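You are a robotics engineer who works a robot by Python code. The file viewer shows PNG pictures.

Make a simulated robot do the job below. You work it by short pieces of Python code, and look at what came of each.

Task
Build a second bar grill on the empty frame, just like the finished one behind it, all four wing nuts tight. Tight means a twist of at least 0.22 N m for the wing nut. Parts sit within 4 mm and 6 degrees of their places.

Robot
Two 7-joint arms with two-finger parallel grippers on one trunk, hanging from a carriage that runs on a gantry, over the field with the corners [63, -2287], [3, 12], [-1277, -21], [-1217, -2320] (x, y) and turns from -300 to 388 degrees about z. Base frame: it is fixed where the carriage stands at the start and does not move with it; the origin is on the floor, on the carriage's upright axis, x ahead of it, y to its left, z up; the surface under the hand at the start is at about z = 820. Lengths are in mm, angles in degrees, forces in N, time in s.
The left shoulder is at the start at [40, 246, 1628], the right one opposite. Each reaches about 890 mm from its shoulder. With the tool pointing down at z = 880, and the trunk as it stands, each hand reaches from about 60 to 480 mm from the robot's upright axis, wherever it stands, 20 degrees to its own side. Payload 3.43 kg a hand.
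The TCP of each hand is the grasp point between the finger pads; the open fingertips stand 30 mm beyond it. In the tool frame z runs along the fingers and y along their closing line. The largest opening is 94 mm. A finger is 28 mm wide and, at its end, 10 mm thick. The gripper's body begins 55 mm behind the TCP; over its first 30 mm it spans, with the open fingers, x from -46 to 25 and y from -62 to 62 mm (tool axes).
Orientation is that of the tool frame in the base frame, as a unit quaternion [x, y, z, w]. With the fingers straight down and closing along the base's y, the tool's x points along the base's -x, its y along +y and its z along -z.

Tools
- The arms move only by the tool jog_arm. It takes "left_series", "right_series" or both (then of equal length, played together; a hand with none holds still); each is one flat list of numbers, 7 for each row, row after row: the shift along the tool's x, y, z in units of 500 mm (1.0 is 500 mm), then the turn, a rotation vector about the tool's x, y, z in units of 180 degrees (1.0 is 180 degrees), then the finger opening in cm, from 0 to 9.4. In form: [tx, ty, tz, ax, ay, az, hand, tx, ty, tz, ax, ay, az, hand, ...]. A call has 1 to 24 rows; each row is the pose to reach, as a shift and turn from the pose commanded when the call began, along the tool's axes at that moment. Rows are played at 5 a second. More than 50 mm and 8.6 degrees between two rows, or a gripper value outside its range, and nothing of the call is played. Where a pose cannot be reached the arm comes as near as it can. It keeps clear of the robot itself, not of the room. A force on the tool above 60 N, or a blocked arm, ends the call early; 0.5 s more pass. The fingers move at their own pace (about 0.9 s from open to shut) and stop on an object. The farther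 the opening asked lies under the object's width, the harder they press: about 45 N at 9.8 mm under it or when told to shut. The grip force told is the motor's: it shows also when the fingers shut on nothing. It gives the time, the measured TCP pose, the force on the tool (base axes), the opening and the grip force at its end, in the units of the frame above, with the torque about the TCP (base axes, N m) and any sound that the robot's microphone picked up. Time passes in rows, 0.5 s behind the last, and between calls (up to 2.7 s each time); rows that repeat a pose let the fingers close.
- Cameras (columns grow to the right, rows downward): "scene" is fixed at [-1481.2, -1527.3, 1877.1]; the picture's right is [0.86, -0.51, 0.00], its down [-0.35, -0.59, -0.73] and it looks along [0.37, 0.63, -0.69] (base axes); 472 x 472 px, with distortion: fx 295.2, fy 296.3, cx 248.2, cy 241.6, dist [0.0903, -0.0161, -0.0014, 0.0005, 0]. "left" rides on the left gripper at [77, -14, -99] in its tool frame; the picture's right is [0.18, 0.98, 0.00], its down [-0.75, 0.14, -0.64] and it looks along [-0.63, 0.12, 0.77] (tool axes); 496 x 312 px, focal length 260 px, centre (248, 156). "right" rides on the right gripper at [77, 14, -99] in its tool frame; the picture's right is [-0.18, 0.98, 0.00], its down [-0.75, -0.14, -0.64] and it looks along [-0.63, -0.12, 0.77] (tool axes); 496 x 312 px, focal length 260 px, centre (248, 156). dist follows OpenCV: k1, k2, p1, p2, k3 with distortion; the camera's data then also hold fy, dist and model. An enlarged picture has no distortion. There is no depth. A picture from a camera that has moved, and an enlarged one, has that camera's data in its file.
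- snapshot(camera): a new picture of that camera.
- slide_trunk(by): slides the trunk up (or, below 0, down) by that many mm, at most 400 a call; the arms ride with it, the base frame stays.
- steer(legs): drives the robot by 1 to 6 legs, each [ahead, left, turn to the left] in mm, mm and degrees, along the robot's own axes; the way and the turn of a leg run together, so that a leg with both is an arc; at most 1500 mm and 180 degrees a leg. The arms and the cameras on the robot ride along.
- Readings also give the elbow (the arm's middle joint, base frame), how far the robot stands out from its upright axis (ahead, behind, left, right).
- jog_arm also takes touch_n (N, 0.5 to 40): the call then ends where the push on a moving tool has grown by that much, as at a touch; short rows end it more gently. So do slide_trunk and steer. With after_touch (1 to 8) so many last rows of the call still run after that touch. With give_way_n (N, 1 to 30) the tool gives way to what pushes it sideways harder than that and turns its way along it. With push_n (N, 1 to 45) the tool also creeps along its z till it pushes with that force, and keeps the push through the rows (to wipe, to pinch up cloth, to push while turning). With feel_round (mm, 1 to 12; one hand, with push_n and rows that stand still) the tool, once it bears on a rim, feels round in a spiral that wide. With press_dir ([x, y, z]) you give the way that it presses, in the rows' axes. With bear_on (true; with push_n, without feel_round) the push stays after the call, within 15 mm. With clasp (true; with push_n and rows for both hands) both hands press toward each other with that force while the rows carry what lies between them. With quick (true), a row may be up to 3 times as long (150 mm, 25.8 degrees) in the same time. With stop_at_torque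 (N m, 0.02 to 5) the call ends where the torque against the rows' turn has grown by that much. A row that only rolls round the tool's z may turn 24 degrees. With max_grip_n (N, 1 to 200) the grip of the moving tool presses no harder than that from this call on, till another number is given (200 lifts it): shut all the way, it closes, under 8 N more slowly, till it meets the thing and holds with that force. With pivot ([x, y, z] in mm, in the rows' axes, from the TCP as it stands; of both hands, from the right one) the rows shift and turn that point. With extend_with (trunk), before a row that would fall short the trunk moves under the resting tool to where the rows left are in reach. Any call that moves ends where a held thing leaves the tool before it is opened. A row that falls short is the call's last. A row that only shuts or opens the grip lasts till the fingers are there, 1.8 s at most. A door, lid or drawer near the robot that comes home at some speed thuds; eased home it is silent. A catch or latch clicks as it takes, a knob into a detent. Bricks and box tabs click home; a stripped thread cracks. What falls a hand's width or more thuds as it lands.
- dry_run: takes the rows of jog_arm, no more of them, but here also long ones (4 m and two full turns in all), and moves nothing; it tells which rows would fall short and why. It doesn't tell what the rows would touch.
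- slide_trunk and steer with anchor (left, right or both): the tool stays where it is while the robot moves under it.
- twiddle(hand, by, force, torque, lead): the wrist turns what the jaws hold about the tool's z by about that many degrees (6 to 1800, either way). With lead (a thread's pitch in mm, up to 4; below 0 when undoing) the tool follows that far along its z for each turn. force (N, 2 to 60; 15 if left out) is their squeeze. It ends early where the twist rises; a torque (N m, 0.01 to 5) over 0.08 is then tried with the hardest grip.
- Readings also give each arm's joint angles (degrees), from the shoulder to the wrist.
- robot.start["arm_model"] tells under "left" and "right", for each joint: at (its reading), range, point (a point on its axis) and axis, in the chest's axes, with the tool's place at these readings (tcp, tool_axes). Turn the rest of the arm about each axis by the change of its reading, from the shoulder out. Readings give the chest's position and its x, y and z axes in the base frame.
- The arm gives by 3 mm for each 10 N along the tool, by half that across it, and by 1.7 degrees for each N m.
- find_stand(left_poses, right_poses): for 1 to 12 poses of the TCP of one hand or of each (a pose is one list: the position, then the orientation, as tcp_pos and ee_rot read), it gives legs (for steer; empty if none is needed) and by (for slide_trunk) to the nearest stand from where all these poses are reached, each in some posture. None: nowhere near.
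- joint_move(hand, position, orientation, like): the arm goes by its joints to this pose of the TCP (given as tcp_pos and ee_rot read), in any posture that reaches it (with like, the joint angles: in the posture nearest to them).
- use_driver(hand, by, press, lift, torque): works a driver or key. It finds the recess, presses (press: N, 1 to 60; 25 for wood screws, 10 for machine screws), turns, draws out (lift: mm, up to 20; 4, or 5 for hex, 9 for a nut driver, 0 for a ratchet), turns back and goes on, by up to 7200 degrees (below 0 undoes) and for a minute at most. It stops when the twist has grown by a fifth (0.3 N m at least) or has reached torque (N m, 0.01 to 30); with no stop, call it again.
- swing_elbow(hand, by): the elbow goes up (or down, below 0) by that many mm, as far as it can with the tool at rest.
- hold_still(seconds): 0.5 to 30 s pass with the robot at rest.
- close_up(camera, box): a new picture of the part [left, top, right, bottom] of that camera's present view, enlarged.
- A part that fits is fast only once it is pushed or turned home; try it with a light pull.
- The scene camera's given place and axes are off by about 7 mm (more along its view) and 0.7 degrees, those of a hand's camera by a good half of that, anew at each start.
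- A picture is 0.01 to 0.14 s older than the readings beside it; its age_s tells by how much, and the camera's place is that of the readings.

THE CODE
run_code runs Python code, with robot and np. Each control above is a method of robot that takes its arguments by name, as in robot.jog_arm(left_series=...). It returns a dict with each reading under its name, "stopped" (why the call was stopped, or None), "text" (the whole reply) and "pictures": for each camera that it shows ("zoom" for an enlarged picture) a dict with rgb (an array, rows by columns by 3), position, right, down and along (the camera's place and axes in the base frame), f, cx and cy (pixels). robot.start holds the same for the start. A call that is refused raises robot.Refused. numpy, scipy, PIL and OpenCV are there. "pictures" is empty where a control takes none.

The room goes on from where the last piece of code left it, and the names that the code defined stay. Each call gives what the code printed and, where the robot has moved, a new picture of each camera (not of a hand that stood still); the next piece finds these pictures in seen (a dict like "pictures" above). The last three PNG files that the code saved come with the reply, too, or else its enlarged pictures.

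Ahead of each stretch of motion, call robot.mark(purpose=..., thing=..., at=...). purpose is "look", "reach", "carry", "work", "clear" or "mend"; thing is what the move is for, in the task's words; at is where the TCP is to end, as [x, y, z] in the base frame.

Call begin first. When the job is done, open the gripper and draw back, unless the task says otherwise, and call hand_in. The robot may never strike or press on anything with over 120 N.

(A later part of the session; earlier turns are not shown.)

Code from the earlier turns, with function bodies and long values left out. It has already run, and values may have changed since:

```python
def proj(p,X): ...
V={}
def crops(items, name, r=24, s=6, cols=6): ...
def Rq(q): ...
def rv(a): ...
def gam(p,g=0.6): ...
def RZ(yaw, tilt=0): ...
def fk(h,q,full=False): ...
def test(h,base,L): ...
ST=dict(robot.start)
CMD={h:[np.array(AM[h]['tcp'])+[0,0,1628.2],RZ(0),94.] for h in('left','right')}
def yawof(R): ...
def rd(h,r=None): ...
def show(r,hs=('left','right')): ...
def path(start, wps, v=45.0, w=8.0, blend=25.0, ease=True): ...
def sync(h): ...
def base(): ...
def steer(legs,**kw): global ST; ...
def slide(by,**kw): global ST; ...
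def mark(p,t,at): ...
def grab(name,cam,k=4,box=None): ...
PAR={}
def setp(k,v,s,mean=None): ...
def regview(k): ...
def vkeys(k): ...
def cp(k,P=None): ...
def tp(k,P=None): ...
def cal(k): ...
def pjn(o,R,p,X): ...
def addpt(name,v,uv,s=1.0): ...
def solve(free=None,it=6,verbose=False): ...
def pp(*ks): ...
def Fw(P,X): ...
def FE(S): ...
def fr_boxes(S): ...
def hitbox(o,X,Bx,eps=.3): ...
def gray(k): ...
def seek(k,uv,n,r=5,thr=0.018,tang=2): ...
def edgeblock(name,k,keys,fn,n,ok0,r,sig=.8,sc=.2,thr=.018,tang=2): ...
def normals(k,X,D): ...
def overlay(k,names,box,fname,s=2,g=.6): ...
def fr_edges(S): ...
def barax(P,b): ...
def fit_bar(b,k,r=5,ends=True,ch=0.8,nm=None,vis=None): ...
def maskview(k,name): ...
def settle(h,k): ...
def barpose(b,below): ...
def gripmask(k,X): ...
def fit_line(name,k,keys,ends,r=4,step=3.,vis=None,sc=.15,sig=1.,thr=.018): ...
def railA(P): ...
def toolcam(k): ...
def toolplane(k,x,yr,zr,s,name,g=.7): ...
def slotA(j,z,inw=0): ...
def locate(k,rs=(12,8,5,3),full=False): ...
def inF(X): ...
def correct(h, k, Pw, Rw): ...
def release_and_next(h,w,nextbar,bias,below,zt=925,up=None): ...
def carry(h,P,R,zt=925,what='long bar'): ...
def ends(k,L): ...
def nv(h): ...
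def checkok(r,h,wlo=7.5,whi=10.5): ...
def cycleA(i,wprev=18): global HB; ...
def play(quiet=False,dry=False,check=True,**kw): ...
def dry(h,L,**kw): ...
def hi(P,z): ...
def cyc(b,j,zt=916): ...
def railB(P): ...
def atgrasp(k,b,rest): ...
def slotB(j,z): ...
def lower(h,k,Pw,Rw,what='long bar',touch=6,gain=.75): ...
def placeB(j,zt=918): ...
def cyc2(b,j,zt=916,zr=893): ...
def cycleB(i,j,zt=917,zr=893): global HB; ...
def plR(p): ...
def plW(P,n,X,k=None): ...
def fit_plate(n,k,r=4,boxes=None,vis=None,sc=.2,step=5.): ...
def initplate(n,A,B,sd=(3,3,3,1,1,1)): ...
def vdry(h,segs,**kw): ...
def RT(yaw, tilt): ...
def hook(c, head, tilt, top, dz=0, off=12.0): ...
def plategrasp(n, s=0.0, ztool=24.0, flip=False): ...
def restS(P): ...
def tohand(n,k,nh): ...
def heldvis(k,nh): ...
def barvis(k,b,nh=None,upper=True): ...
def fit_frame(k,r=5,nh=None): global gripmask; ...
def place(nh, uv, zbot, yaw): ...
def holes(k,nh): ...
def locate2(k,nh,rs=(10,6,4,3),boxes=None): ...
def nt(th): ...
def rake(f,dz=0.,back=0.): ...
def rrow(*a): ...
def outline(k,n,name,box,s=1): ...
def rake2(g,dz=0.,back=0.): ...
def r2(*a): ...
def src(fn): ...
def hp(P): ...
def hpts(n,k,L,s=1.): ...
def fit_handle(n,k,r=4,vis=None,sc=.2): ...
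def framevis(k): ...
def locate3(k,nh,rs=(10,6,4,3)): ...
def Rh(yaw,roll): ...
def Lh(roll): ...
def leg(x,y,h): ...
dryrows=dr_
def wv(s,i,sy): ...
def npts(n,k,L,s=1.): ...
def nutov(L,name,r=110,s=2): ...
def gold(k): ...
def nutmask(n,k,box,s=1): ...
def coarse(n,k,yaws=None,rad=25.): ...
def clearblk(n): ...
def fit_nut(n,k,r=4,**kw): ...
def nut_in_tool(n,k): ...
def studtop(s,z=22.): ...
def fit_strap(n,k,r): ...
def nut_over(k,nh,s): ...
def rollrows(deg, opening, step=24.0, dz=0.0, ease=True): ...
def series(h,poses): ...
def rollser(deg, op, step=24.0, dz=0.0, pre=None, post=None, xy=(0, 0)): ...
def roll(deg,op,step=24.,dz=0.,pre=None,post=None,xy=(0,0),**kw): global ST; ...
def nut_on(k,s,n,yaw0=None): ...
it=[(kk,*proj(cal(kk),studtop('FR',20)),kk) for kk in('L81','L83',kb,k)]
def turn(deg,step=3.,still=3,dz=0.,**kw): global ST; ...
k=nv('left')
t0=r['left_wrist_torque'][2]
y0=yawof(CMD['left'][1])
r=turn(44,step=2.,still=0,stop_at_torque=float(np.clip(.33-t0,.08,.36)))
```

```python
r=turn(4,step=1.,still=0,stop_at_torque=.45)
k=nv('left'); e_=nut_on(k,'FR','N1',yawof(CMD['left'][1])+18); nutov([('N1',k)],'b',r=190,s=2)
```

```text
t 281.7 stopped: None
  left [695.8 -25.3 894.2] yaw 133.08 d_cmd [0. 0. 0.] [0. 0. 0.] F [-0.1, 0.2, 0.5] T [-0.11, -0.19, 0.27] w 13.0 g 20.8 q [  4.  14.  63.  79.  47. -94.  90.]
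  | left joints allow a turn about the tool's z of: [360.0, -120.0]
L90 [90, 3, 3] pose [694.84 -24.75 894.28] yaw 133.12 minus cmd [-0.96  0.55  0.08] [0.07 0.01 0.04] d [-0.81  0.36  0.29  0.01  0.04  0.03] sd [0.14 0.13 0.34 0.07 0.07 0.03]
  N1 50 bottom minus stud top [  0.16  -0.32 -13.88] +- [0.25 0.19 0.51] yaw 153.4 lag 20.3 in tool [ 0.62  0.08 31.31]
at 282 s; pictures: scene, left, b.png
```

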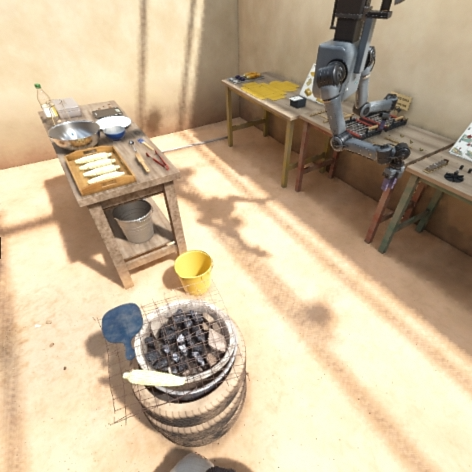

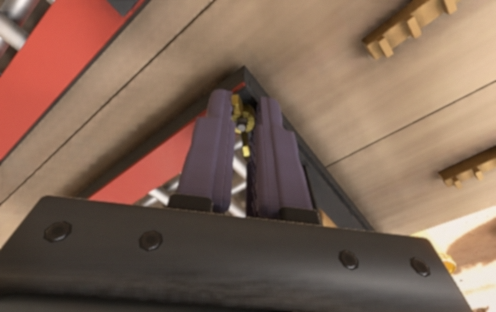

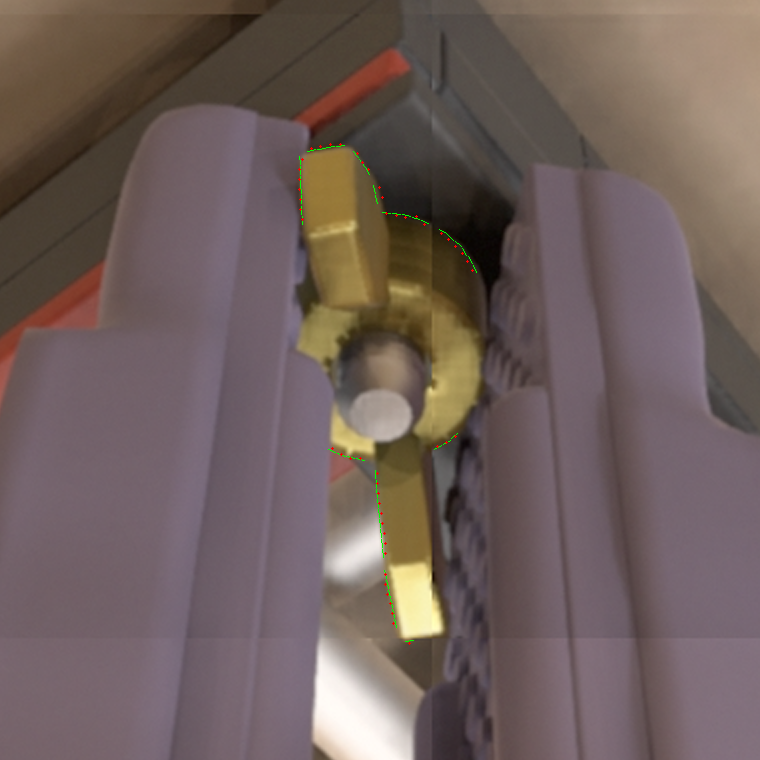

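```python
r=turn(10,step=2.,still=0,stop_at_torque=.3)
it2=[]
for X,lab in(((776.5,-23,872),'mNR'),((769,247,872),'mNL')):
    for kk in [q for q in V if q[0]=='L' and q[1:].isdigit() and int(q[1:])>=48]+[q for q in V if q[0]=='R' and q[1:].isdigit()]:
        try:
            c=cal(kk); u,v=proj(c,X); dd=(np.array(X)-c['position'])@c['along']
            if dd>50 and 40<u<1940 and 40<v<1200 and not gripmask(kk,np.array([X],float))[0] and dd<330: it2.append((gam(V[kk],.7),u,v,lab+kk))
        except Exception as ex: pass
print([i[3] for i in it2]); crops(it2[:18],'a',r=90,s=1,cols=6) if it2 else None
```

```text
t 283.0 stopped: None
  left [695.7 -25.4 894.2] yaw 123.18 d_cmd [0. 0. 0.] [0. 0. 0.] F [0.0, 1.3, -0.2] T [-0.16, -0.15, 0.49] w 13.2 g 20.8 q [  4.  13.  64.  80.  43. -94.  84.]
  | left joints allow a turn about the tool's z of: [360.0, -130.0]
['mNRL73', 'mNLL82']
at 283 s; pictures: scene, left, a.png
```

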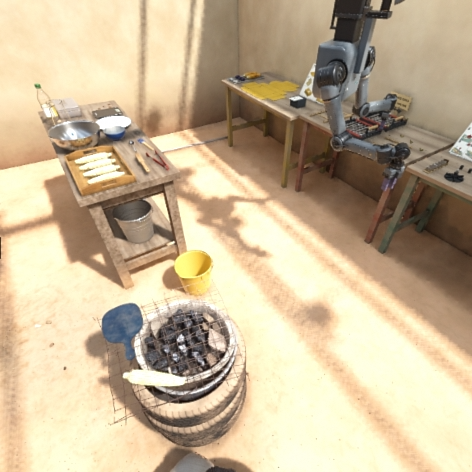

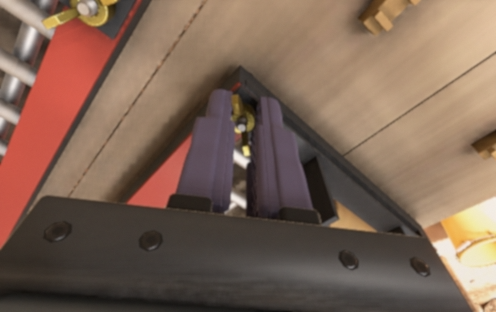

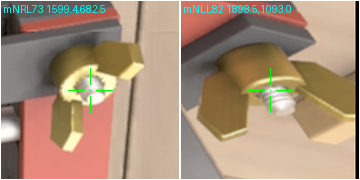

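```python
k=nv('left'); e_=nut_on(k,'FR','N1',yawof(CMD['left'][1])+20)
setp('NM',[776.5,-23,862.5,0,0,0],[5,5,3,60,.3,.3])
print(coarse('NM','L73',rad=8),PAR['NM'])
print(coarse('NM',k,yaws=PAR['NM'][3]+np.arange(-8,9,2.),rad=6),PAR['NM'])
for r_ in(10,6,4,3): n=[fit_nut('NM',kk,r_) for kk in(k,'L73','L72')]; solve(free=['NM'])
print(n); pp('NM'); pp('N1'); nutov([('NM',k),('NM','L73'),('NM','L72'),('N1',k)],'b',r=150,s=1.5)
```

```text
L91 [98, 5, 3] pose [695.15 -24.95 894.96] yaw 123.24 minus cmd [-0.55  0.45  0.76] [0.11 0.02 0.06] d [-0.53  0.62  0.31  0.03  0.02  0.05] sd [0.13 0.14 0.32 0.07 0.07 0.03]
  N1 50 bottom minus stud top [  0.2   -0.37 -13.67] +- [0.23 0.24 0.54] yaw 143.8 lag 20.6 in tool [ 0.4   0.17 31.76]
0.59 [776.55 -23.74 862.5   62.     0.     0.  ]
0.21 [776.4  -22.66 862.5   60.     0.     0.  ]
[102, 51, 39]
NM [776.45 -22.76 862.39  59.7   -0.15  -1.03] +- [0.03 0.06 0.07 0.17 0.19 0.18]
N1 [695.35 -25.46 863.2  143.8   -0.33   0.03] +- [0.23 0.24 0.54 0.18 0.26 0.25]
at 283 s; pictures: b.png
```

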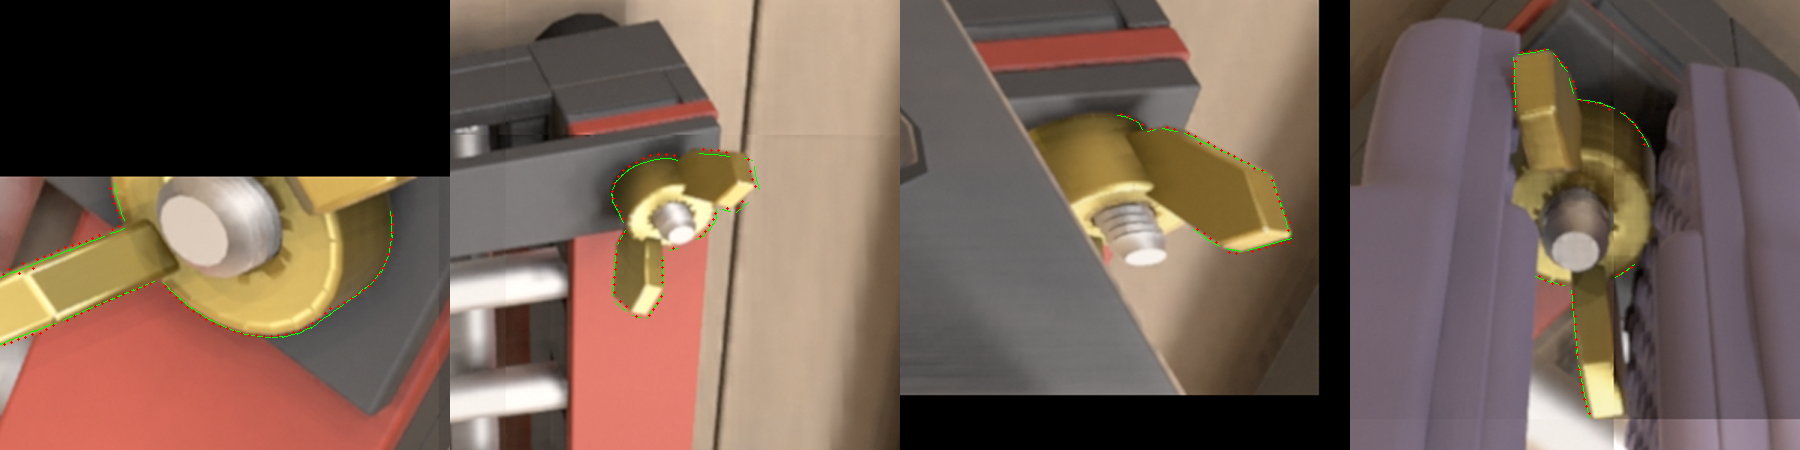

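```python
def okseq(L):
    t=robot.dry_run(left_series=series('left',[(np.array(p,float),R,22) for p,R in L]))['text']; return t.strip()[:230]
def seq(nut,ny,s,y0,y1):
    S=studtop(s)+[0,0,20]; N=np.array([*nut,852.])
    L=[(CMD['left'][0]+[0,0,40],CMD['left'][1]),(N+[0,0,30],RZ(ny)),(N,RZ(ny)),(N+[0,0,100],RZ(ny+(y0-ny)*.15)),(hi((N+S)/2,955),RZ((ny+y0)/2)),(S+[0,0,50],RZ(y0-5)),(S,RZ(y0))]
    for y in np.linspace(y0,y1,int(abs(y1-y0)//60)+2)[1:]: L.append((S-[0,0,3],RZ(y)))
    return okseq(L)
for s in('FL','NL','NR'):
    for y0,y1 in((230,-130),(250,-170),(270,-200)):
        try: print(s,y0,y1,seq((796,-161),84,s,y0,y1))
        except Exception as ex: print(s,y0,y1,'ERR',ex)
```

```text
FL 230 -130 every row is in reach
FL 250 -170 every row is in reach
FL 270 -200 every row is in reach
NL 230 -130 every row is in reach
NL 250 -170 left hand would fall short: row 13 (row 13: joint 5, 7 at its end (1 is at the shoulder); short by 1.0 mm and 8.0 degrees; another posture of the arm reaches the last pose; with extend_with the robot looks for a place from which t
NL 270 -200 every row is in reach
NR 230 -130 left hand would fall short: row 6, 7, 13, 14 (row 6: joint 5, 7 at its end (1 is at the shoulder); short by 32.0 mm and 13.0 degrees; another posture of the arm reaches the last pose; with extend_with the robot looks for a place f
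NR 250 -170 left hand would fall short: row 6, 7, 8, 13, 14, 15 (row 6: joint 5, 6, 7 at its end (1 is at the shoulder); short by 76.0 mm and 34.0 degrees; another posture of the arm reaches the last pose; with extend_with the robot looks for
NR 270 -200 left hand would fall short: row 6, 7, 8, 13, 14 (row 6: joint 6, 7 at its end (1 is at the shoulder); short by 109.0 mm and 55.0 degrees; another posture of the arm reaches the last pose; with extend_with the robot looks for a pla
at 283 s; pictures: scene
```

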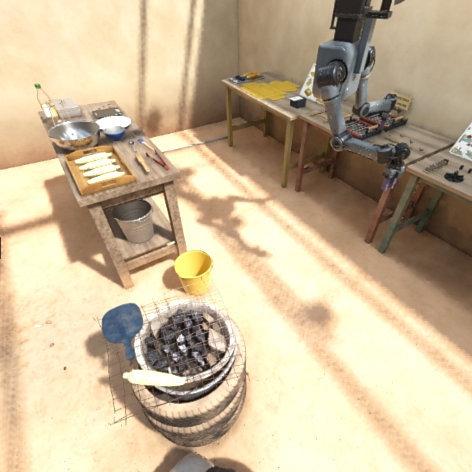

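```python
def to_nut(n,yaw,via=(),zup=None,off=np.array([.3,-.9,.3])):
    P0,R0,_=CMD['left']; P0=P0.copy(); A=np.array([*PAR[n][:2],884.])-off
    mark('clear','wing nut',P0+[0,0,30]); r=play(left=[(P0,R0,26)],quiet=True)
    mark('reach','wing nut',[*PAR[n][:2],852])
    rows=path(CMD['left'],[(P0+[0,0,zup or 42],R0,26,18)]+list(via)+[(A+[0,0,25],RZ(yaw),24,42),(A,RZ(yaw),24,15)],v=45,w=8.3,blend=22)
    r=play(left=rows); assert not r['stopped']
    k=nv('left'); clearblk(n); PAR[n][2]=821.1; setp(n,PAR[n],[5,5,.4,30,.1,.1]); print(len(rows),coarse(n,k,yaws=PAR[n][3]+np.arange(-16,17,2.),rad=12),PAR[n])
    for r_ in(6,4,3): c=fit_nut(n,k,r_); solve(free=[n])
    pp(n); nut_in_tool(n,k); nutov([(n,k)],'b',r=150,s=2); return k
kA=to_nut('NB',84)
```

```text
t 286.3 stopped: None
  left [ 793.4 -161.3  884.3] yaw 82.94 d_cmd [-2.59 -0.89  0.6 ] [ 0.25  0.07 -1.06] F [0.0, -0.6, -0.3] T [0.01, -0.02, -0.01] w 25.0 g 0.0 q [ 22.  26.  52.  49.  23. -82.  71.]
  | left joints allow a turn about the tool's z of: [350.0, -210.0]
9 0.92 [ 796.58 -160.79  821.1    84.02   -0.07    0.01]
NB [ 796.54 -160.71  821.18   84.15   -0.07   -0.02] +- [0.04 0.17 0.32 0.18 0.1  0.1 ]
  nut bottom in tool [-0.28 -3.1  62.85] yaw,pitch,roll [ 1.18 -0.19  0.15]
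at 286 s; pictures: scene, left, b.png
```

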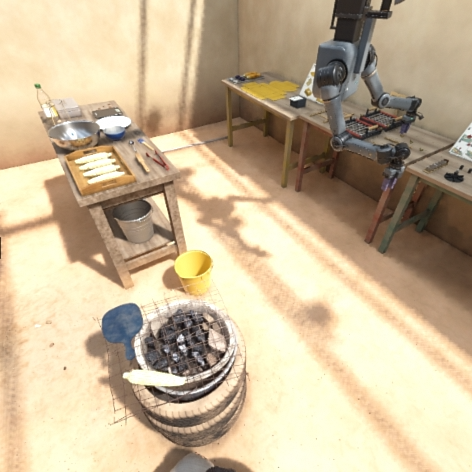

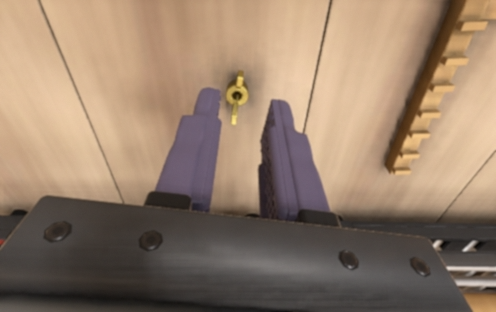

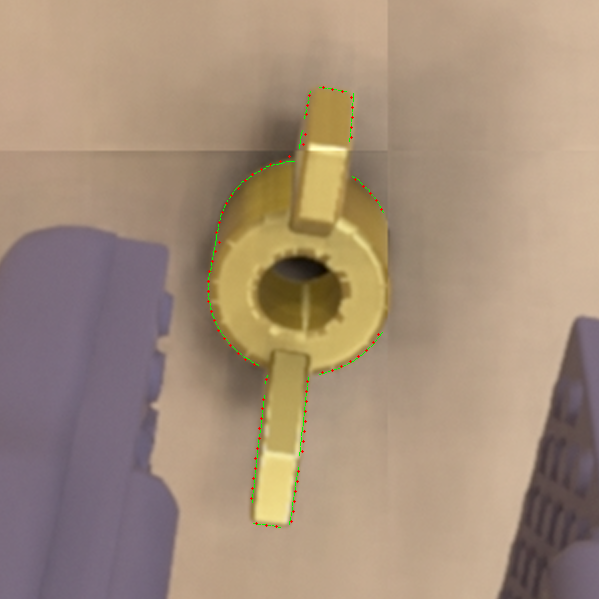

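```python
def down_nut(n,kA):
    T,Rt=tp(kA); off=T-CMD['left'][0]; dR=Rt@CMD['left'][1].T
    Pc=PAR[n][:3]+[0,0,31.5]-off; Rn=dR.T@RZ(PAR[n][3] if abs((PAR[n][3]-yawof(Rt)+180)%360-180)<90 else PAR[n][3]+180)
    mark('reach','wing nut',Pc+off)
    r=play(left=path(CMD['left'],[(Pc+[0,0,14],Rn,24,12),(Pc,Rn,24,6)],blend=4),touch_n=4); assert not r['stopped']
    k=nv('left'); regview(k)
    for r_ in(10,6,4,3): c=fit_nut(n,k,r_); solve(free=[n,'d'+k,'d'+kA])
    pp(n); c,e=nut_in_tool(n,k); nutov([(n,k)],'b',r=190,s=2); return k,c,e
k,c,e=down_nut('NB',kA)
```

```text
t 288.2 stopped: None
  left [ 796.9 -161.3  853.1] yaw 84.00 d_cmd [-2.09 -1.08  0.76] [ 0.17 -0.14 -1.18] F [0.6, -0.9, 0.4] T [0.01, 0.03, 0.01] w 24.1 g 0.1 q [ 25.  28.  54.  39.  21. -74.  73.]
  | left joints allow a turn about the tool's z of: [320.0, -140.0]
NB [ 796.72 -161.28  821.26   84.33   -0.09   -0.04] +- [0.29 0.32 0.29 0.13 0.1  0.09]
  nut bottom in tool [-0.36  0.11 31.86] yaw,pitch,roll [ 0.36  0.11 -0.18]
at 288 s; pictures: scene, left, b.png
```

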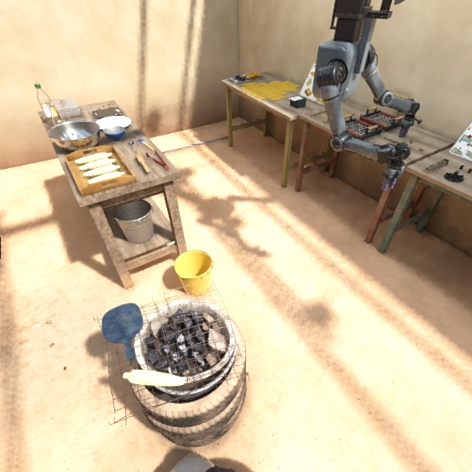

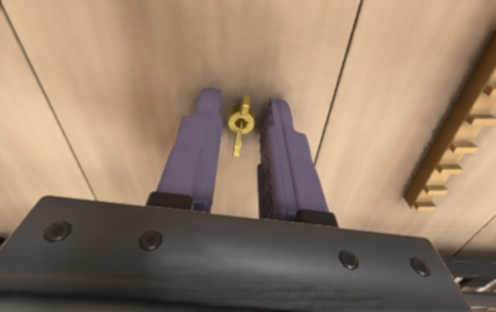

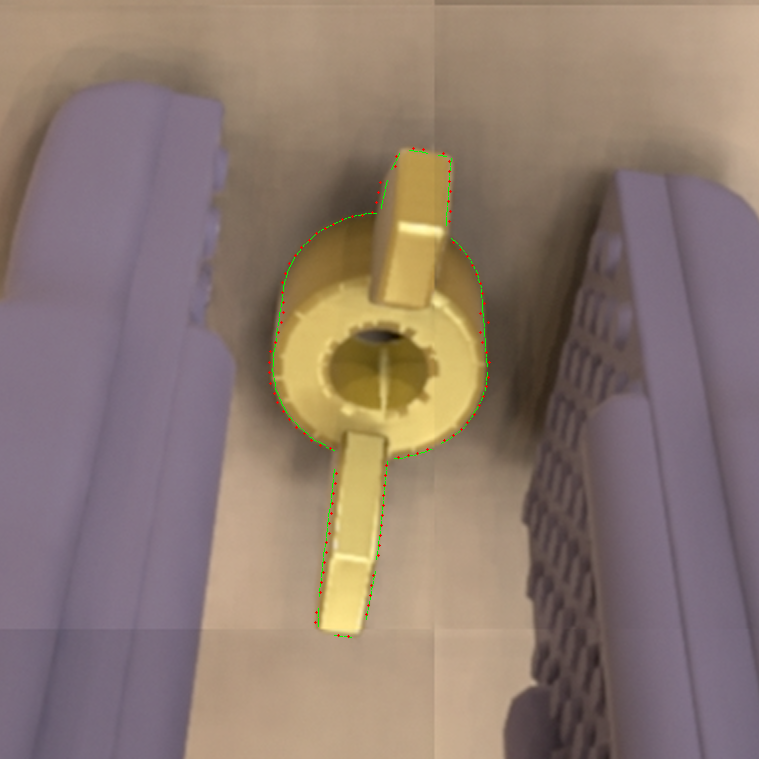

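```python
def carry_nut(n,c,e,s,yaw,k,via_z=936,hov=5.,doff=np.zeros(3)):
    T,Rt=tp(k); off=T-CMD['left'][0]+doff; dy=(yawof(Rt)-yawof(CMD['left'][1])+180)%360-180
    P0,R0,_=CMD['left']; P0=P0.copy(); y0=yawof(R0); y1=yaw-dy
    S=studtop(s); P=S+[0,0,c[2]+hov]; Pc=P-off; R=RZ(y1); u=(Pc-P0)*[1,1,0]; u/=np.linalg.norm(u)
    rows=path([P0,R0,0],[(P0+[0,0,14],R0,0,14),(hi(P0+25*u,via_z),RZ(y0+(y1-y0)*.16),0,30),(hi(Pc-6*u,via_z),RZ(y1-(y1-y0)*.05),0,40),(Pc,R,0,9)],w=8.4,blend=22)
    t=dryrows(rows)['text']; assert t.strip().startswith('every'),t
    r=play(left=[(P0,R0,0)],max_grip_n=20); checkok(r,'left',11,16)
    setp(n+'h',[c[0],-.3,-c[2],0,e[1],0],[.3,.5,.4,2,1.5,1])
    mark('carry','wing nut',P-[0,0,hov+9.5])
    r=play(left=rows); checkok(r,'left',11,16); print(len(rows))
    k=nv('left'); return k,nut_over(k,n+'h',s)
k,e_=carry_nut('NB',c,e,'FL',258,k)
```

```text
t 289.3 stopped: None
  left [ 796.8 -161.2  853.3] yaw 84.57 d_cmd [-2.19 -0.98  0.96] [ 0.17 -0.14 -0.61] F [0.2, -0.6, 0.0] T [0.0, 0.02, -0.02] w 13.6 g 16.6 q [ 25.  28.  54.  39.  21. -74.  73.]
  | left joints allow a turn about the tool's z of: [320.0, -140.0]
t 294.7 stopped: None
  left [696.  246.4 914. ] yaw -101.77 d_cmd [ 5.29 -0.14  1.05] [ 0.22 -0.26 -0.98] F [0.2, -0.4, -0.8] T [0.03, 0.0, -0.02] w 13.6 g 16.8 q [  4.  42. 107.  44.  67. -74. 157.]
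  | left joints allow a turn about the tool's z of: [360.0, -40.0]
24
L94 [57, 38, 7] pose [694.59 246.38 913.87] yaw -101.76 minus cmd [ 3.88 -0.16  0.92] [ 0.25 -0.26 -0.97] d [-0.76  0.05 -0.17  0.02 -0.01 -0.04] sd [0.15 0.13 0.25 0.07 0.06 0.05]
NBh [ -0.67  -0.32 -32.01  -0.15   1.04  -0.44] +- [0.18 0.08 0.25 0.16 0.42 0.37]
69 nut bottom minus stud top (frame axes) [6.53 0.51 5.  ] lean [-0.45  0.87]
at 295 s; pictures: scene, left, a.png, b.png
```

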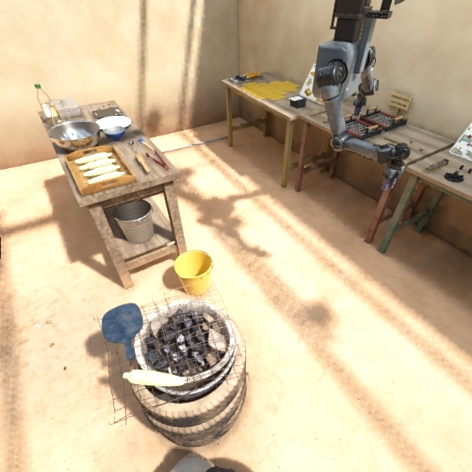

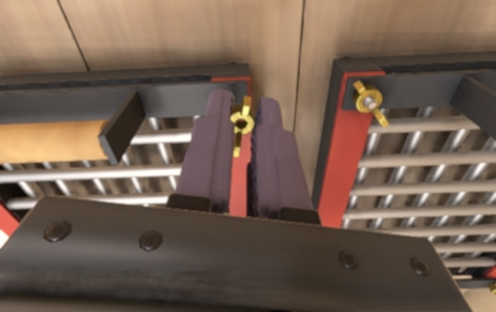

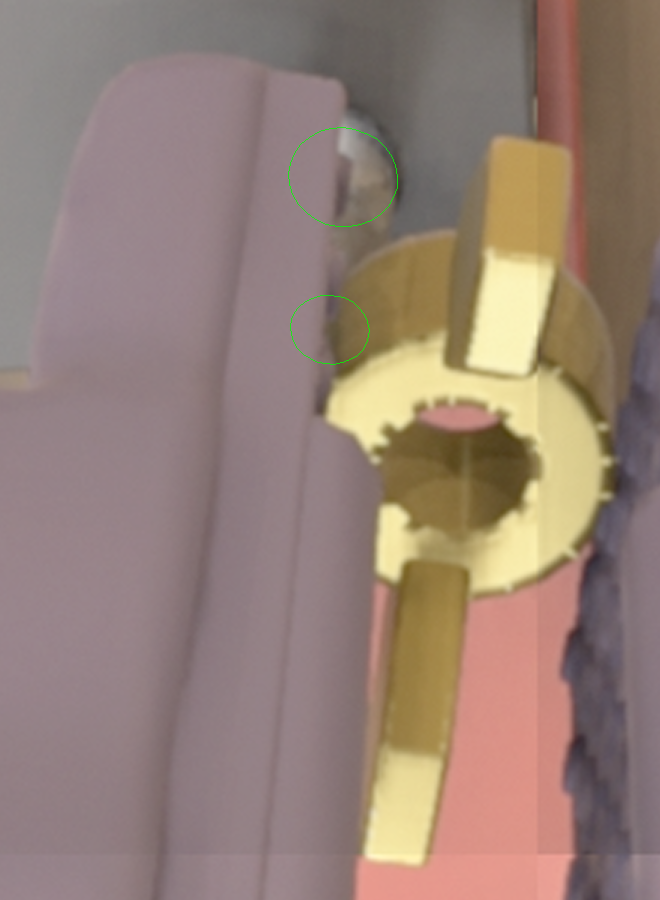

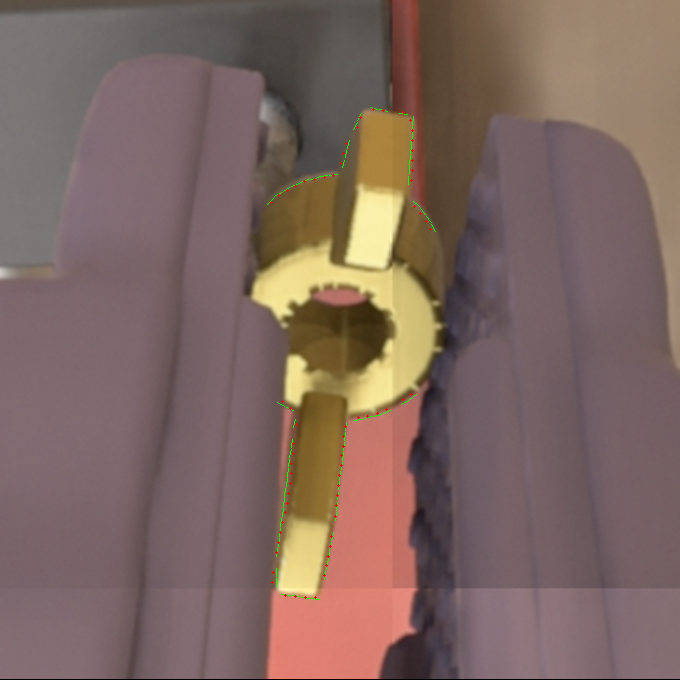

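```python
def resync(k):
    T,Rt=tp(k); CMD['left'][0]=T.copy(); CMD['left'][1]=rv([0,0,(yawof(Rt)-yawof(CMD['left'][1])+180)%360-180])@CMD['left'][1]
resync(k); P0,R0,_=CMD['left']; P0=P0.copy()
dv=-rv([0,0,PAR['F'][3]])@np.array([e_[0],e_[1],0])
r=play(left=[(P0+dv*.5-[0,0,.7],R0,0),(P0+dv*.9-[0,0,1.5],R0,0),(P0+dv-[0,0,2],R0,0)])
k=nv('left'); e_=nut_over(k,'NBh','FL')
```

```text
t 295.6 stopped: None
  left [688.4 246.3 913.9] yaw -101.86 d_cmd [0.32 0.6  2.03] [ 0.07 -0.09 -0.1 ] F [0.1, 0.7, -0.2] T [-0.03, -0.02, -0.01] w 13.6 g 16.0 q [  3.  41. 107.  45.  68. -75. 155.]
  | left joints allow a turn about the tool's z of: [360.0, -50.0]
L95 [67, 31, 15] pose [687.29 245.75 912.77] yaw -101.80 minus cmd [-0.78  0.05  0.9 ] [ 0.04 -0.03 -0.05] d [-0.7  -0.76 -0.11  0.01 -0.03 -0.02] sd [0.16 0.13 0.25 0.07 0.07 0.04]
NBh [ -0.59  -0.34 -31.98  -0.36   0.73  -0.37] +- [0.17 0.08 0.25 0.15 0.41 0.36]
69 nut bottom minus stud top (frame axes) [-0.87  0.02  3.93] lean [-0.22  0.76]
at 296 s; pictures: scene, left, a.png, b.png
```

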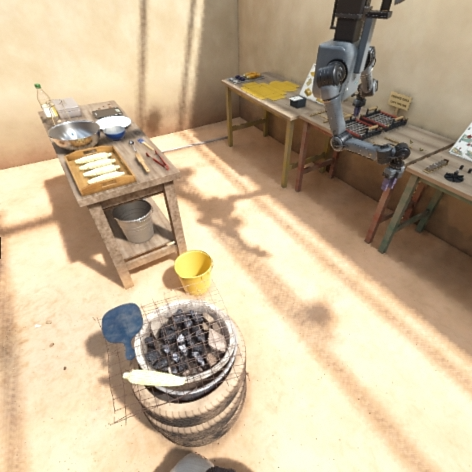

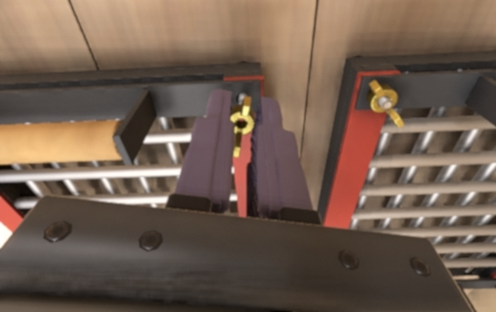

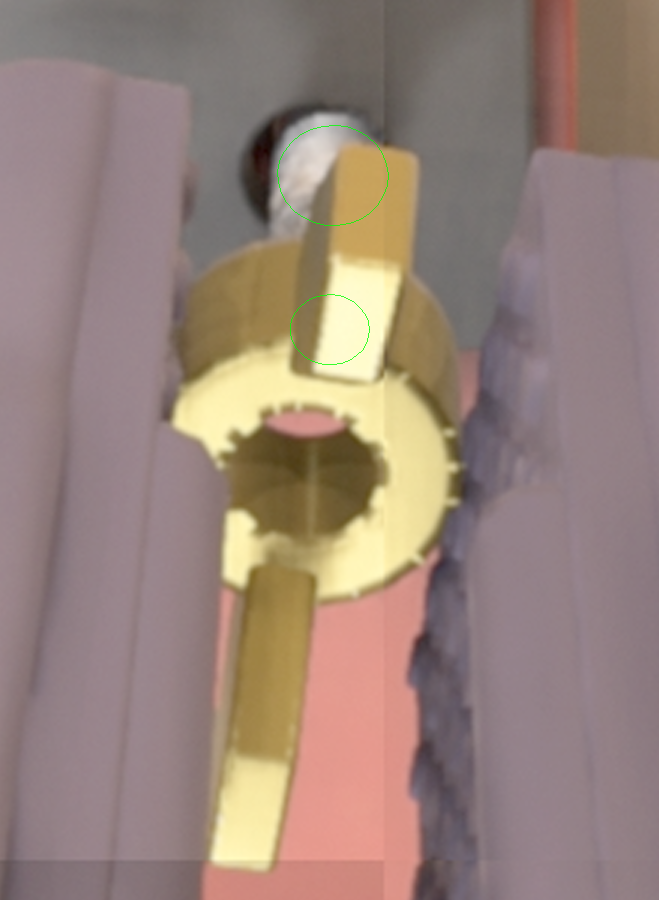

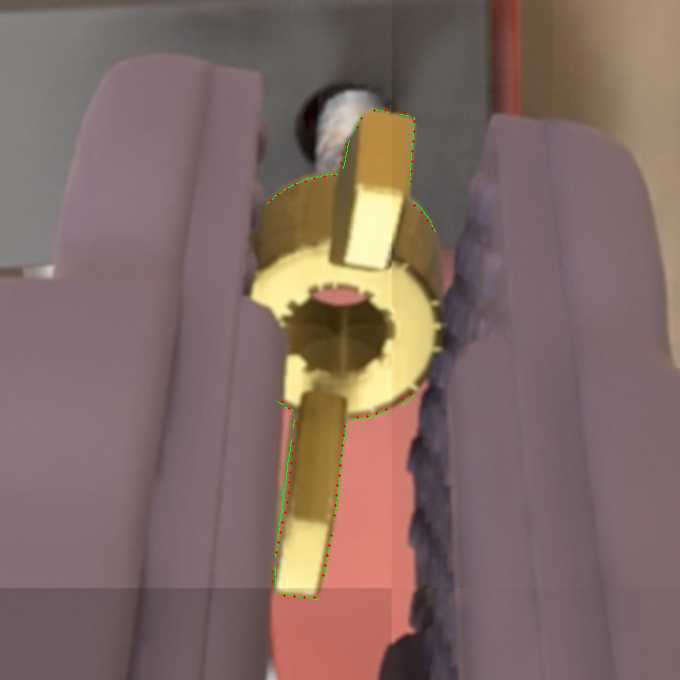

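```python
def drop_nut(e_,gain=.55):
    P0,R0,_=CMD['left']; P0=P0.copy(); dv=-gain*(rv([0,0,PAR['F'][3]])@np.array([e_[0],e_[1],0])); h=e_[2]
    ds=[h*.45,h-.7,h+.8,h+2.3,h+4.5,h+6.5,h+8,h+9,h+10,h+11,h+12]
    mark('carry','wing nut',P0+dv-[0,0,h+9.5])
    r=play(left=[(P0+dv-[0,0,d_],R0,0) for d_ in ds],touch_n=3)
    if r['stopped']: CMD['left'][0]=np.array(r['left_tcp_pos'])
    return r
r=drop_nut(e_)
k=nv('left'); e_=nut_over(k,'NBh','FL')
```

```text
t 297.1 stopped: stopped in row 5 (left hand): the force on the tool changed by as much as was asked; the commanded pose now lies on the row's line, as far along as the tool got
  left [689.6 246.4 908. ] yaw -101.86 d_cmd [ 1.04  0.7  12.06] [ 0.07 -0.09 -0.1 ] F [0.5, 0.8, -0.5] T [0.01, 0.03, 0.01] w 13.6 g 16.7 q [  4.  41. 108.  44.  66. -74. 156.]
  | left joints allow a turn about the tool's z of: [360.0, -50.0] | stopped in row 5 (left hand): the force on the tool changed by as much as was asked; the commanded pose now lies on the row's line, as far along as the tool got
L96 [60, 30, 5] pose [688.44 245.82 908.48] yaw -101.80 minus cmd [-1.16 -0.58  0.48] [ 0.03 -0.12 -0.05] d [ 0.04 -0.65  0.11 -0.01 -0.01  0.03] sd [0.15 0.13 0.25 0.07 0.07 0.05]
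NBh [ -0.61  -0.32 -31.91  -0.37   1.31  -0.39] +- [0.17 0.08 0.26 0.15 0.41 0.35]
69 nut bottom minus stud top (frame axes) [ 0.3   0.05 -0.29] lean [-0.19  1.33]
at 297 s; pictures: scene, left, a.png, b.png
```

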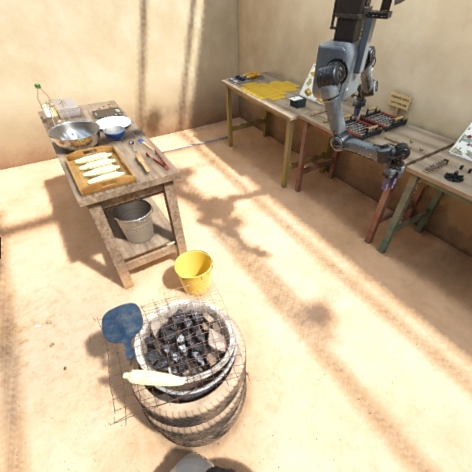

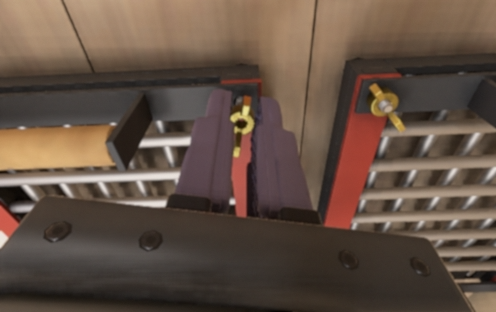

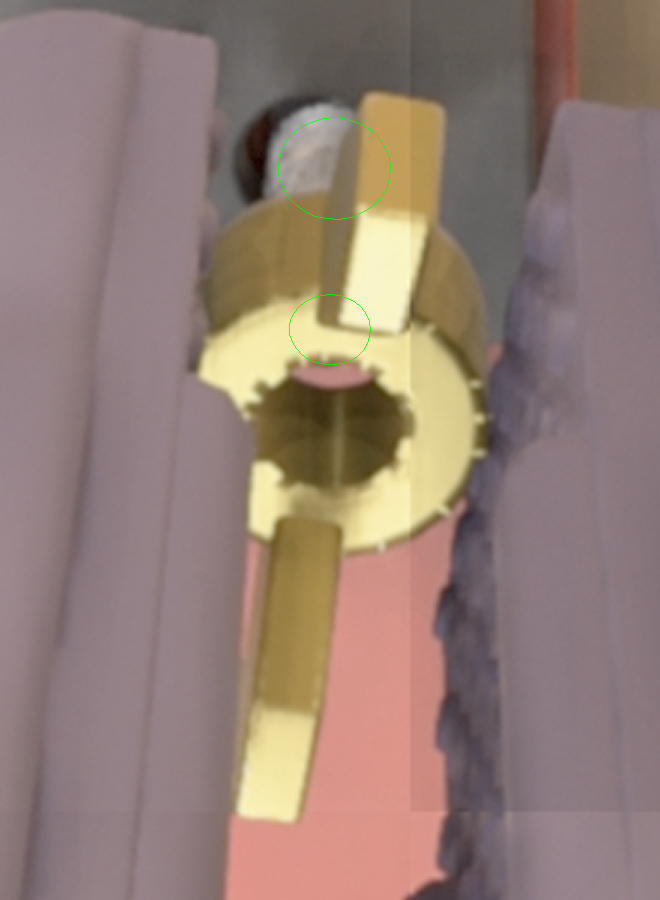

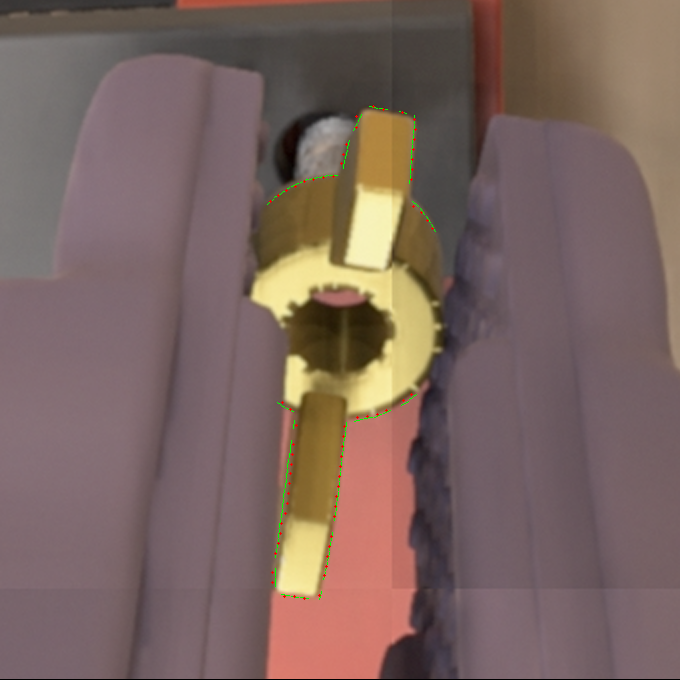

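```python
P0,R0,_=CMD['left']; P0=P0.copy(); dv=np.array([-.6,.75,0])
mark('carry','wing nut',P0+dv-[0,0,9.3])
r=play(left=[(P0+dv-[0,0,d_],R0,0) for d_ in (0,.7,1.7,3,5,7,8,9,10,11)],touch_n=4.5)
if r['stopped']: CMD['left'][0]=np.array(r['left_tcp_pos'])
k=nv('left'); e_=nut_over(k,'NBh','FL')
```

```text
t 299.6 stopped: stopped in row 10 (left hand): the force on the tool changed by as much as was asked; the commanded pose now lies on the row's line, as far along as the tool got
  left [688.8 246.8 899.3] yaw -101.86 d_cmd [-0.2  -0.35  2.3 ] [-0.09 -0.07 -0.1 ] F [-0.6, -0.1, -0.6] T [0.0, -0.01, 0.03] w 13.6 g 17.1 q [  5.  43. 111.  42.  66. -69. 154.]
  | left joints allow a turn about the tool's z of: [360.0, -40.0] | stopped in row 10 (left hand): the force on the tool changed by as much as was asked; the commanded pose now lies on the row's line, as far along as the tool got
L97 [51, 20, 1] pose [688.01 246.62 899.42] yaw -101.77 minus cmd [-0.79 -0.18  0.12] [-0.16 -0.03 -0.01] d [ 0.05 -0.42  0.15 -0.05  0.01  0.05] sd [0.14 0.15 0.27 0.07 0.07 0.05]
NBh [ -0.72  -0.34 -31.98  -0.98   1.4   -0.74] +- [0.18 0.09 0.25 0.17 0.42 0.39]
68 nut bottom minus stud top (frame axes) [-0.17  0.63 -9.42] lean [-0.4   1.69]
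at 300 s; pictures: scene, left, a.png, b.png
```

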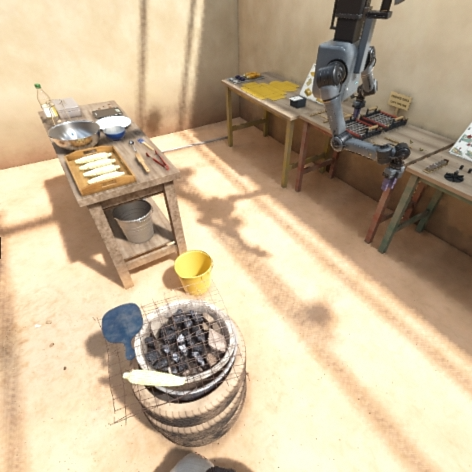

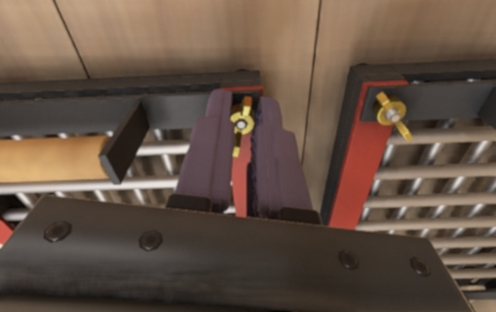

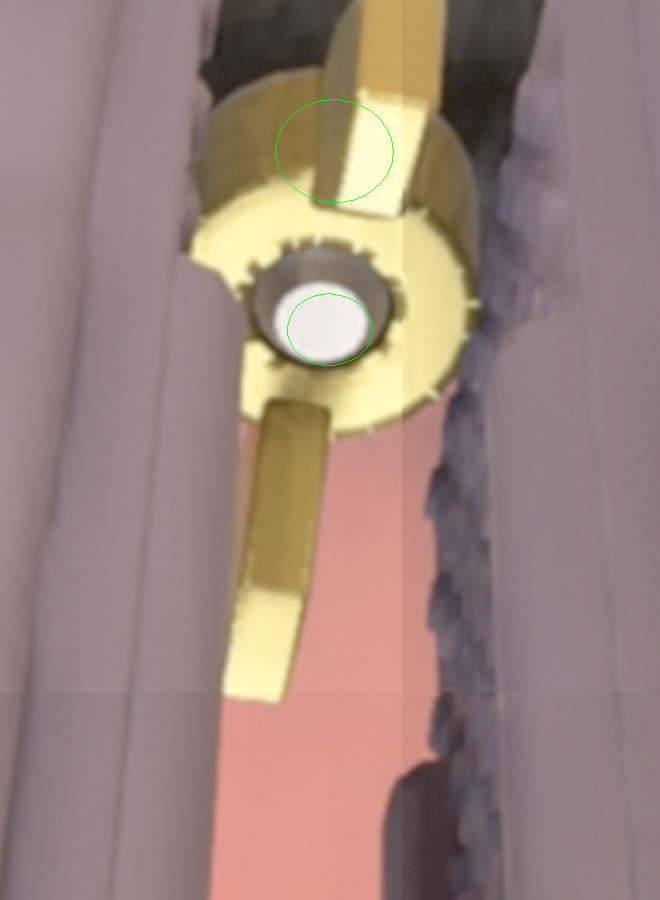

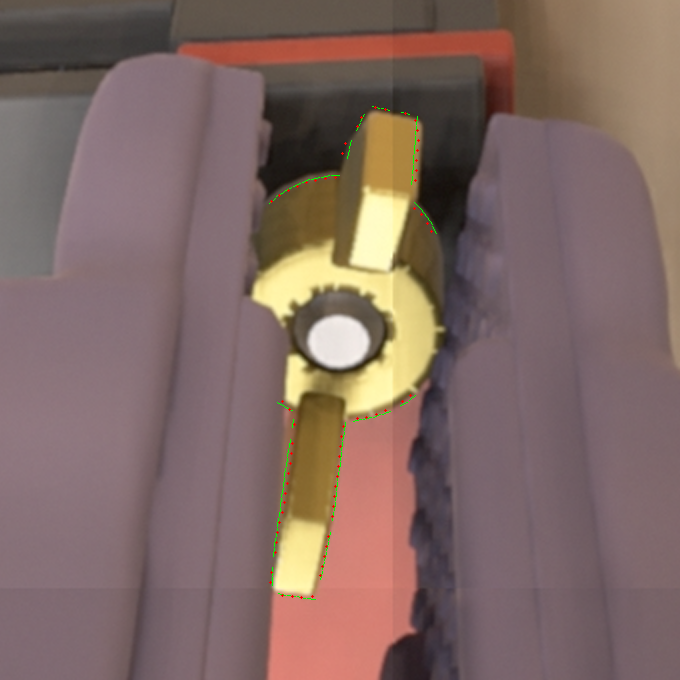

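```python
def tipcrop(ks,s,name='a'): crops([(gam(V[a],.7),*proj(cal(a),studtop(s,20)),a) for a in ks],name,r=80,s=2.5 if False else 2,cols=6)
ks=[k]; mark('work','wing nut',studtop('FL')+[0,0,32-14.5])
r=roll(378,0,push_n=3,stop_at_torque=.15); assert not r['stopped']
k=nv('left'); ks.append(k); e_=nut_on(k,'FL','N2',yawof(CMD['left'][1])+19); tipcrop(ks,'FL')
```

```text
t 304.1 stopped: None
  left [689.5 245.6 897.2] yaw -119.59 d_cmd [0. 0. 0.] [0. 0. 0.] F [0.2, -3.7, 1.6] T [-0.17, 0.06, 0.04] w 13.0 g 16.5 q [-32.  39.  89.  38. -71. -55. -74.]
  | left joints allow a turn about the tool's z of: [140.0, -360.0]
L98 [70, 8, 2] pose [688.   245.4  898.27] yaw -119.58 minus cmd [-1.5  -0.2   1.07] [0.02 0.11 0.01] d [-0.89 -0.29  0.41  0.01  0.05 -0.02] sd [0.14 0.15 0.3  0.07 0.07 0.04]
  N2 42 bottom minus stud top [ -0.19  -0.36 -11.23] +- [0.13 0.33 0.56] yaw -102.4 lag 17.2 in tool [-0.39  0.51 32.63]
at 304 s; pictures: scene, left, a.png
```

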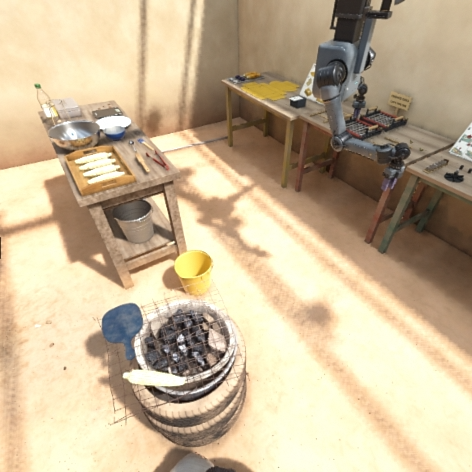

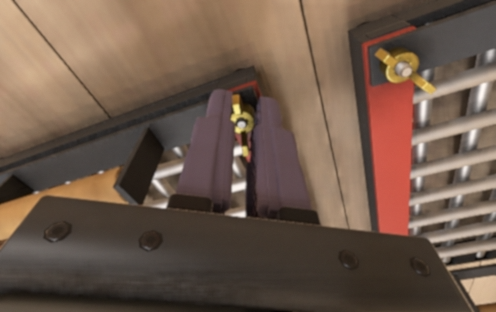

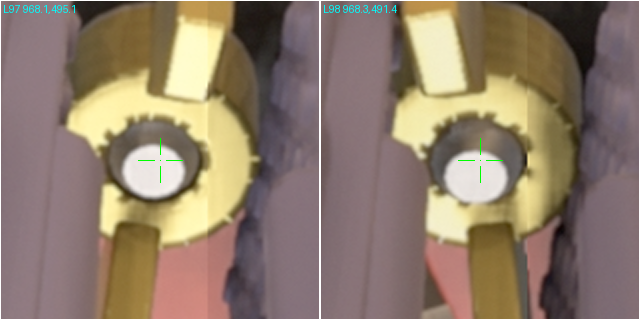

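```python
def cycles(n,s,ks):
    for i in range(n):
        r=roll(-360,43,pre=43,post=0); checkok(r,'left',11,16)
        r=roll(360,0,dz=1.,stop_at_torque=.13)
        k=nv('left'); locate2(k,None,rs=(8,5,3)); ks.append(k)
        if r['stopped']: break
    tipcrop(ks,s); return r
r=cycles(2,'FL',ks)
```

```text
t 311.5 stopped: None
  left [689.2 246.7 898. ] yaw -119.59 d_cmd [0. 0. 0.] [0. 0. 0.] F [0.7, -1.5, 3.0] T [-0.08, 0.02, 0.04] w 13.0 g 19.0 q [  4.  42. 111.  42.  65. -70. 139.]
  | left joints allow a turn about the tool's z of: [360.0, -60.0]
t 315.1 stopped: None
  left [688.7 247.5 898. ] yaw -119.74 d_cmd [0. 0. 0.] [0. 0. 0.] F [0.8, -0.3, 0.1] T [-0.05, 0.02, 0.03] w 13.0 g 18.8 q [-32.  40.  89.  38. -71. -54. -74.]
  | left joints allow a turn about the tool's z of: [140.0, -360.0]
L99 [56, 8, 2] pose [688.42 246.48 897.45] yaw -119.69 minus cmd [-0.28 -1.02 -0.55] [ 0.02 -0.02  0.05] d [ 0.14 -0.27 -0.01  0.02  0.    0.02] sd [0.14 0.16 0.31 0.07 0.07 0.04]
t 321.3 stopped: None
  left [688.7 247.5 897.5] yaw -119.84 d_cmd [0. 0. 0.] [0. 0. 0.] F [0.1, -0.6, 0.0] T [-0.01, -0.08, -0.01] w 13.1 g 20.0 q [  5.  42. 110.  43.  64. -70. 139.]
  | left joints allow a turn about the tool's z of: [360.0, -60.0]
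t 324.9 stopped: None
  left [689.2 244.9 894.3] yaw -119.74 d_cmd [0. 0. 0.] [0. 0. 0.] F [1.9, 1.6, 0.3] T [-0.05, -0.07, -0.01] w 13.0 g 18.9 q [-32.  40.  88.  37. -70. -54. -75.]
  | left joints allow a turn about the tool's z of: [140.0, -360.0]
L100 [59, 7, 3] pose [688.38 245.94 894.87] yaw -119.76 minus cmd [-0.82  1.04  0.57] [ 0.03  0.07 -0.01] d [-0.61  0.29  0.16  0.03  0.03 -0.01] sd [0.14 0.16 0.3  0.08 0.07 0.04]
at 325 s; pictures: scene, a.png
```

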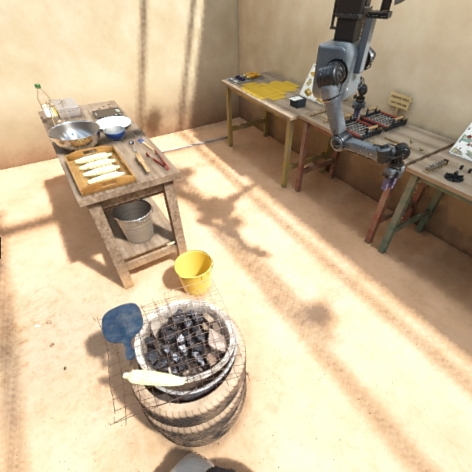

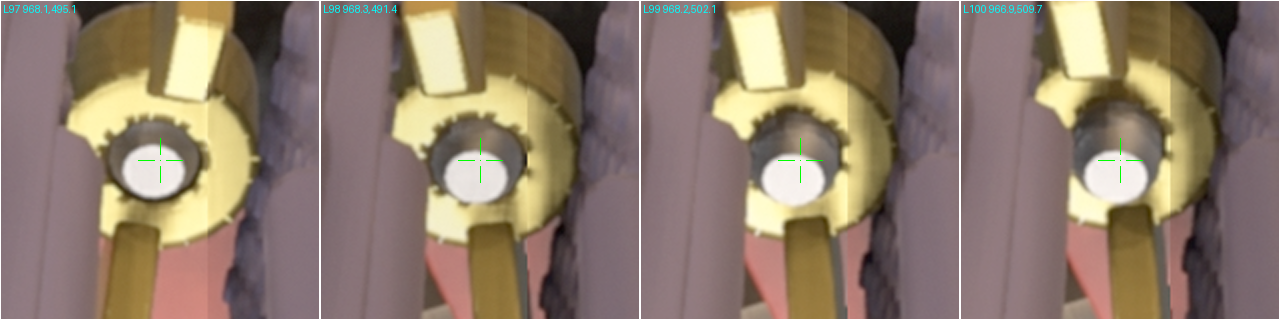

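```python
def seat(fast=300,slow=110,stop=.15):
    global ST
    a=np.r_[12,np.arange(36,fast+1,24.)]; n=24-len(a); a=np.r_[a,a[-1]+np.arange(1,n+1)*slow/n]
    L=[float(x) for d_ in a for x in(0,0,d_/360/500,0,0,d_/180,0)]
    t=robot.dry_run(left_series=L)['text']; assert t.strip().startswith('every row'),t
    y0=yawof(CMD['left'][1]); r=robot.jog_arm(left_series=L,stop_at_torque=stop); ST=r; sync('left'); show(r,['left']); print('turned (mod 360)',(y0-yawof(CMD['left'][1]))%360); return r
r=roll(-360,43,pre=43,post=0,dz=-.8); checkok(r,'left',11,16)
r=seat()
k=nv('left'); ks.append(k); e_=nut_on(k,'FL','N2',yawof(CMD['left'][1])+19); tipcrop(ks,'FL')
```

```text
t 331.4 stopped: None
  left [690.  246.6 896.2] yaw -119.59 d_cmd [0. 0. 0.] [0. 0. 0.] F [-0.3, -1.2, 0.1] T [-0.03, -0.01, -0.03] w 13.0 g 19.2 q [  4.  41. 109.  43.  63. -71. 141.]
  | left joints allow a turn about the tool's z of: [360.0, -60.0]
Traceback (most recent call last):
  File "code140", line 9, in <module>
    r=seat()
  File "code140", line 6, in seat
    t=robot.dry_run(left_series=L)['text']; assert t.strip().startswith('every row'),t
      ~~~~~~~~~~~~~^^^^^^^^^^^^^^^
Refused: 2.2777777777777777 is not a number from -2.22222 to 2.22222
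at 331 s; pictures: scene
```

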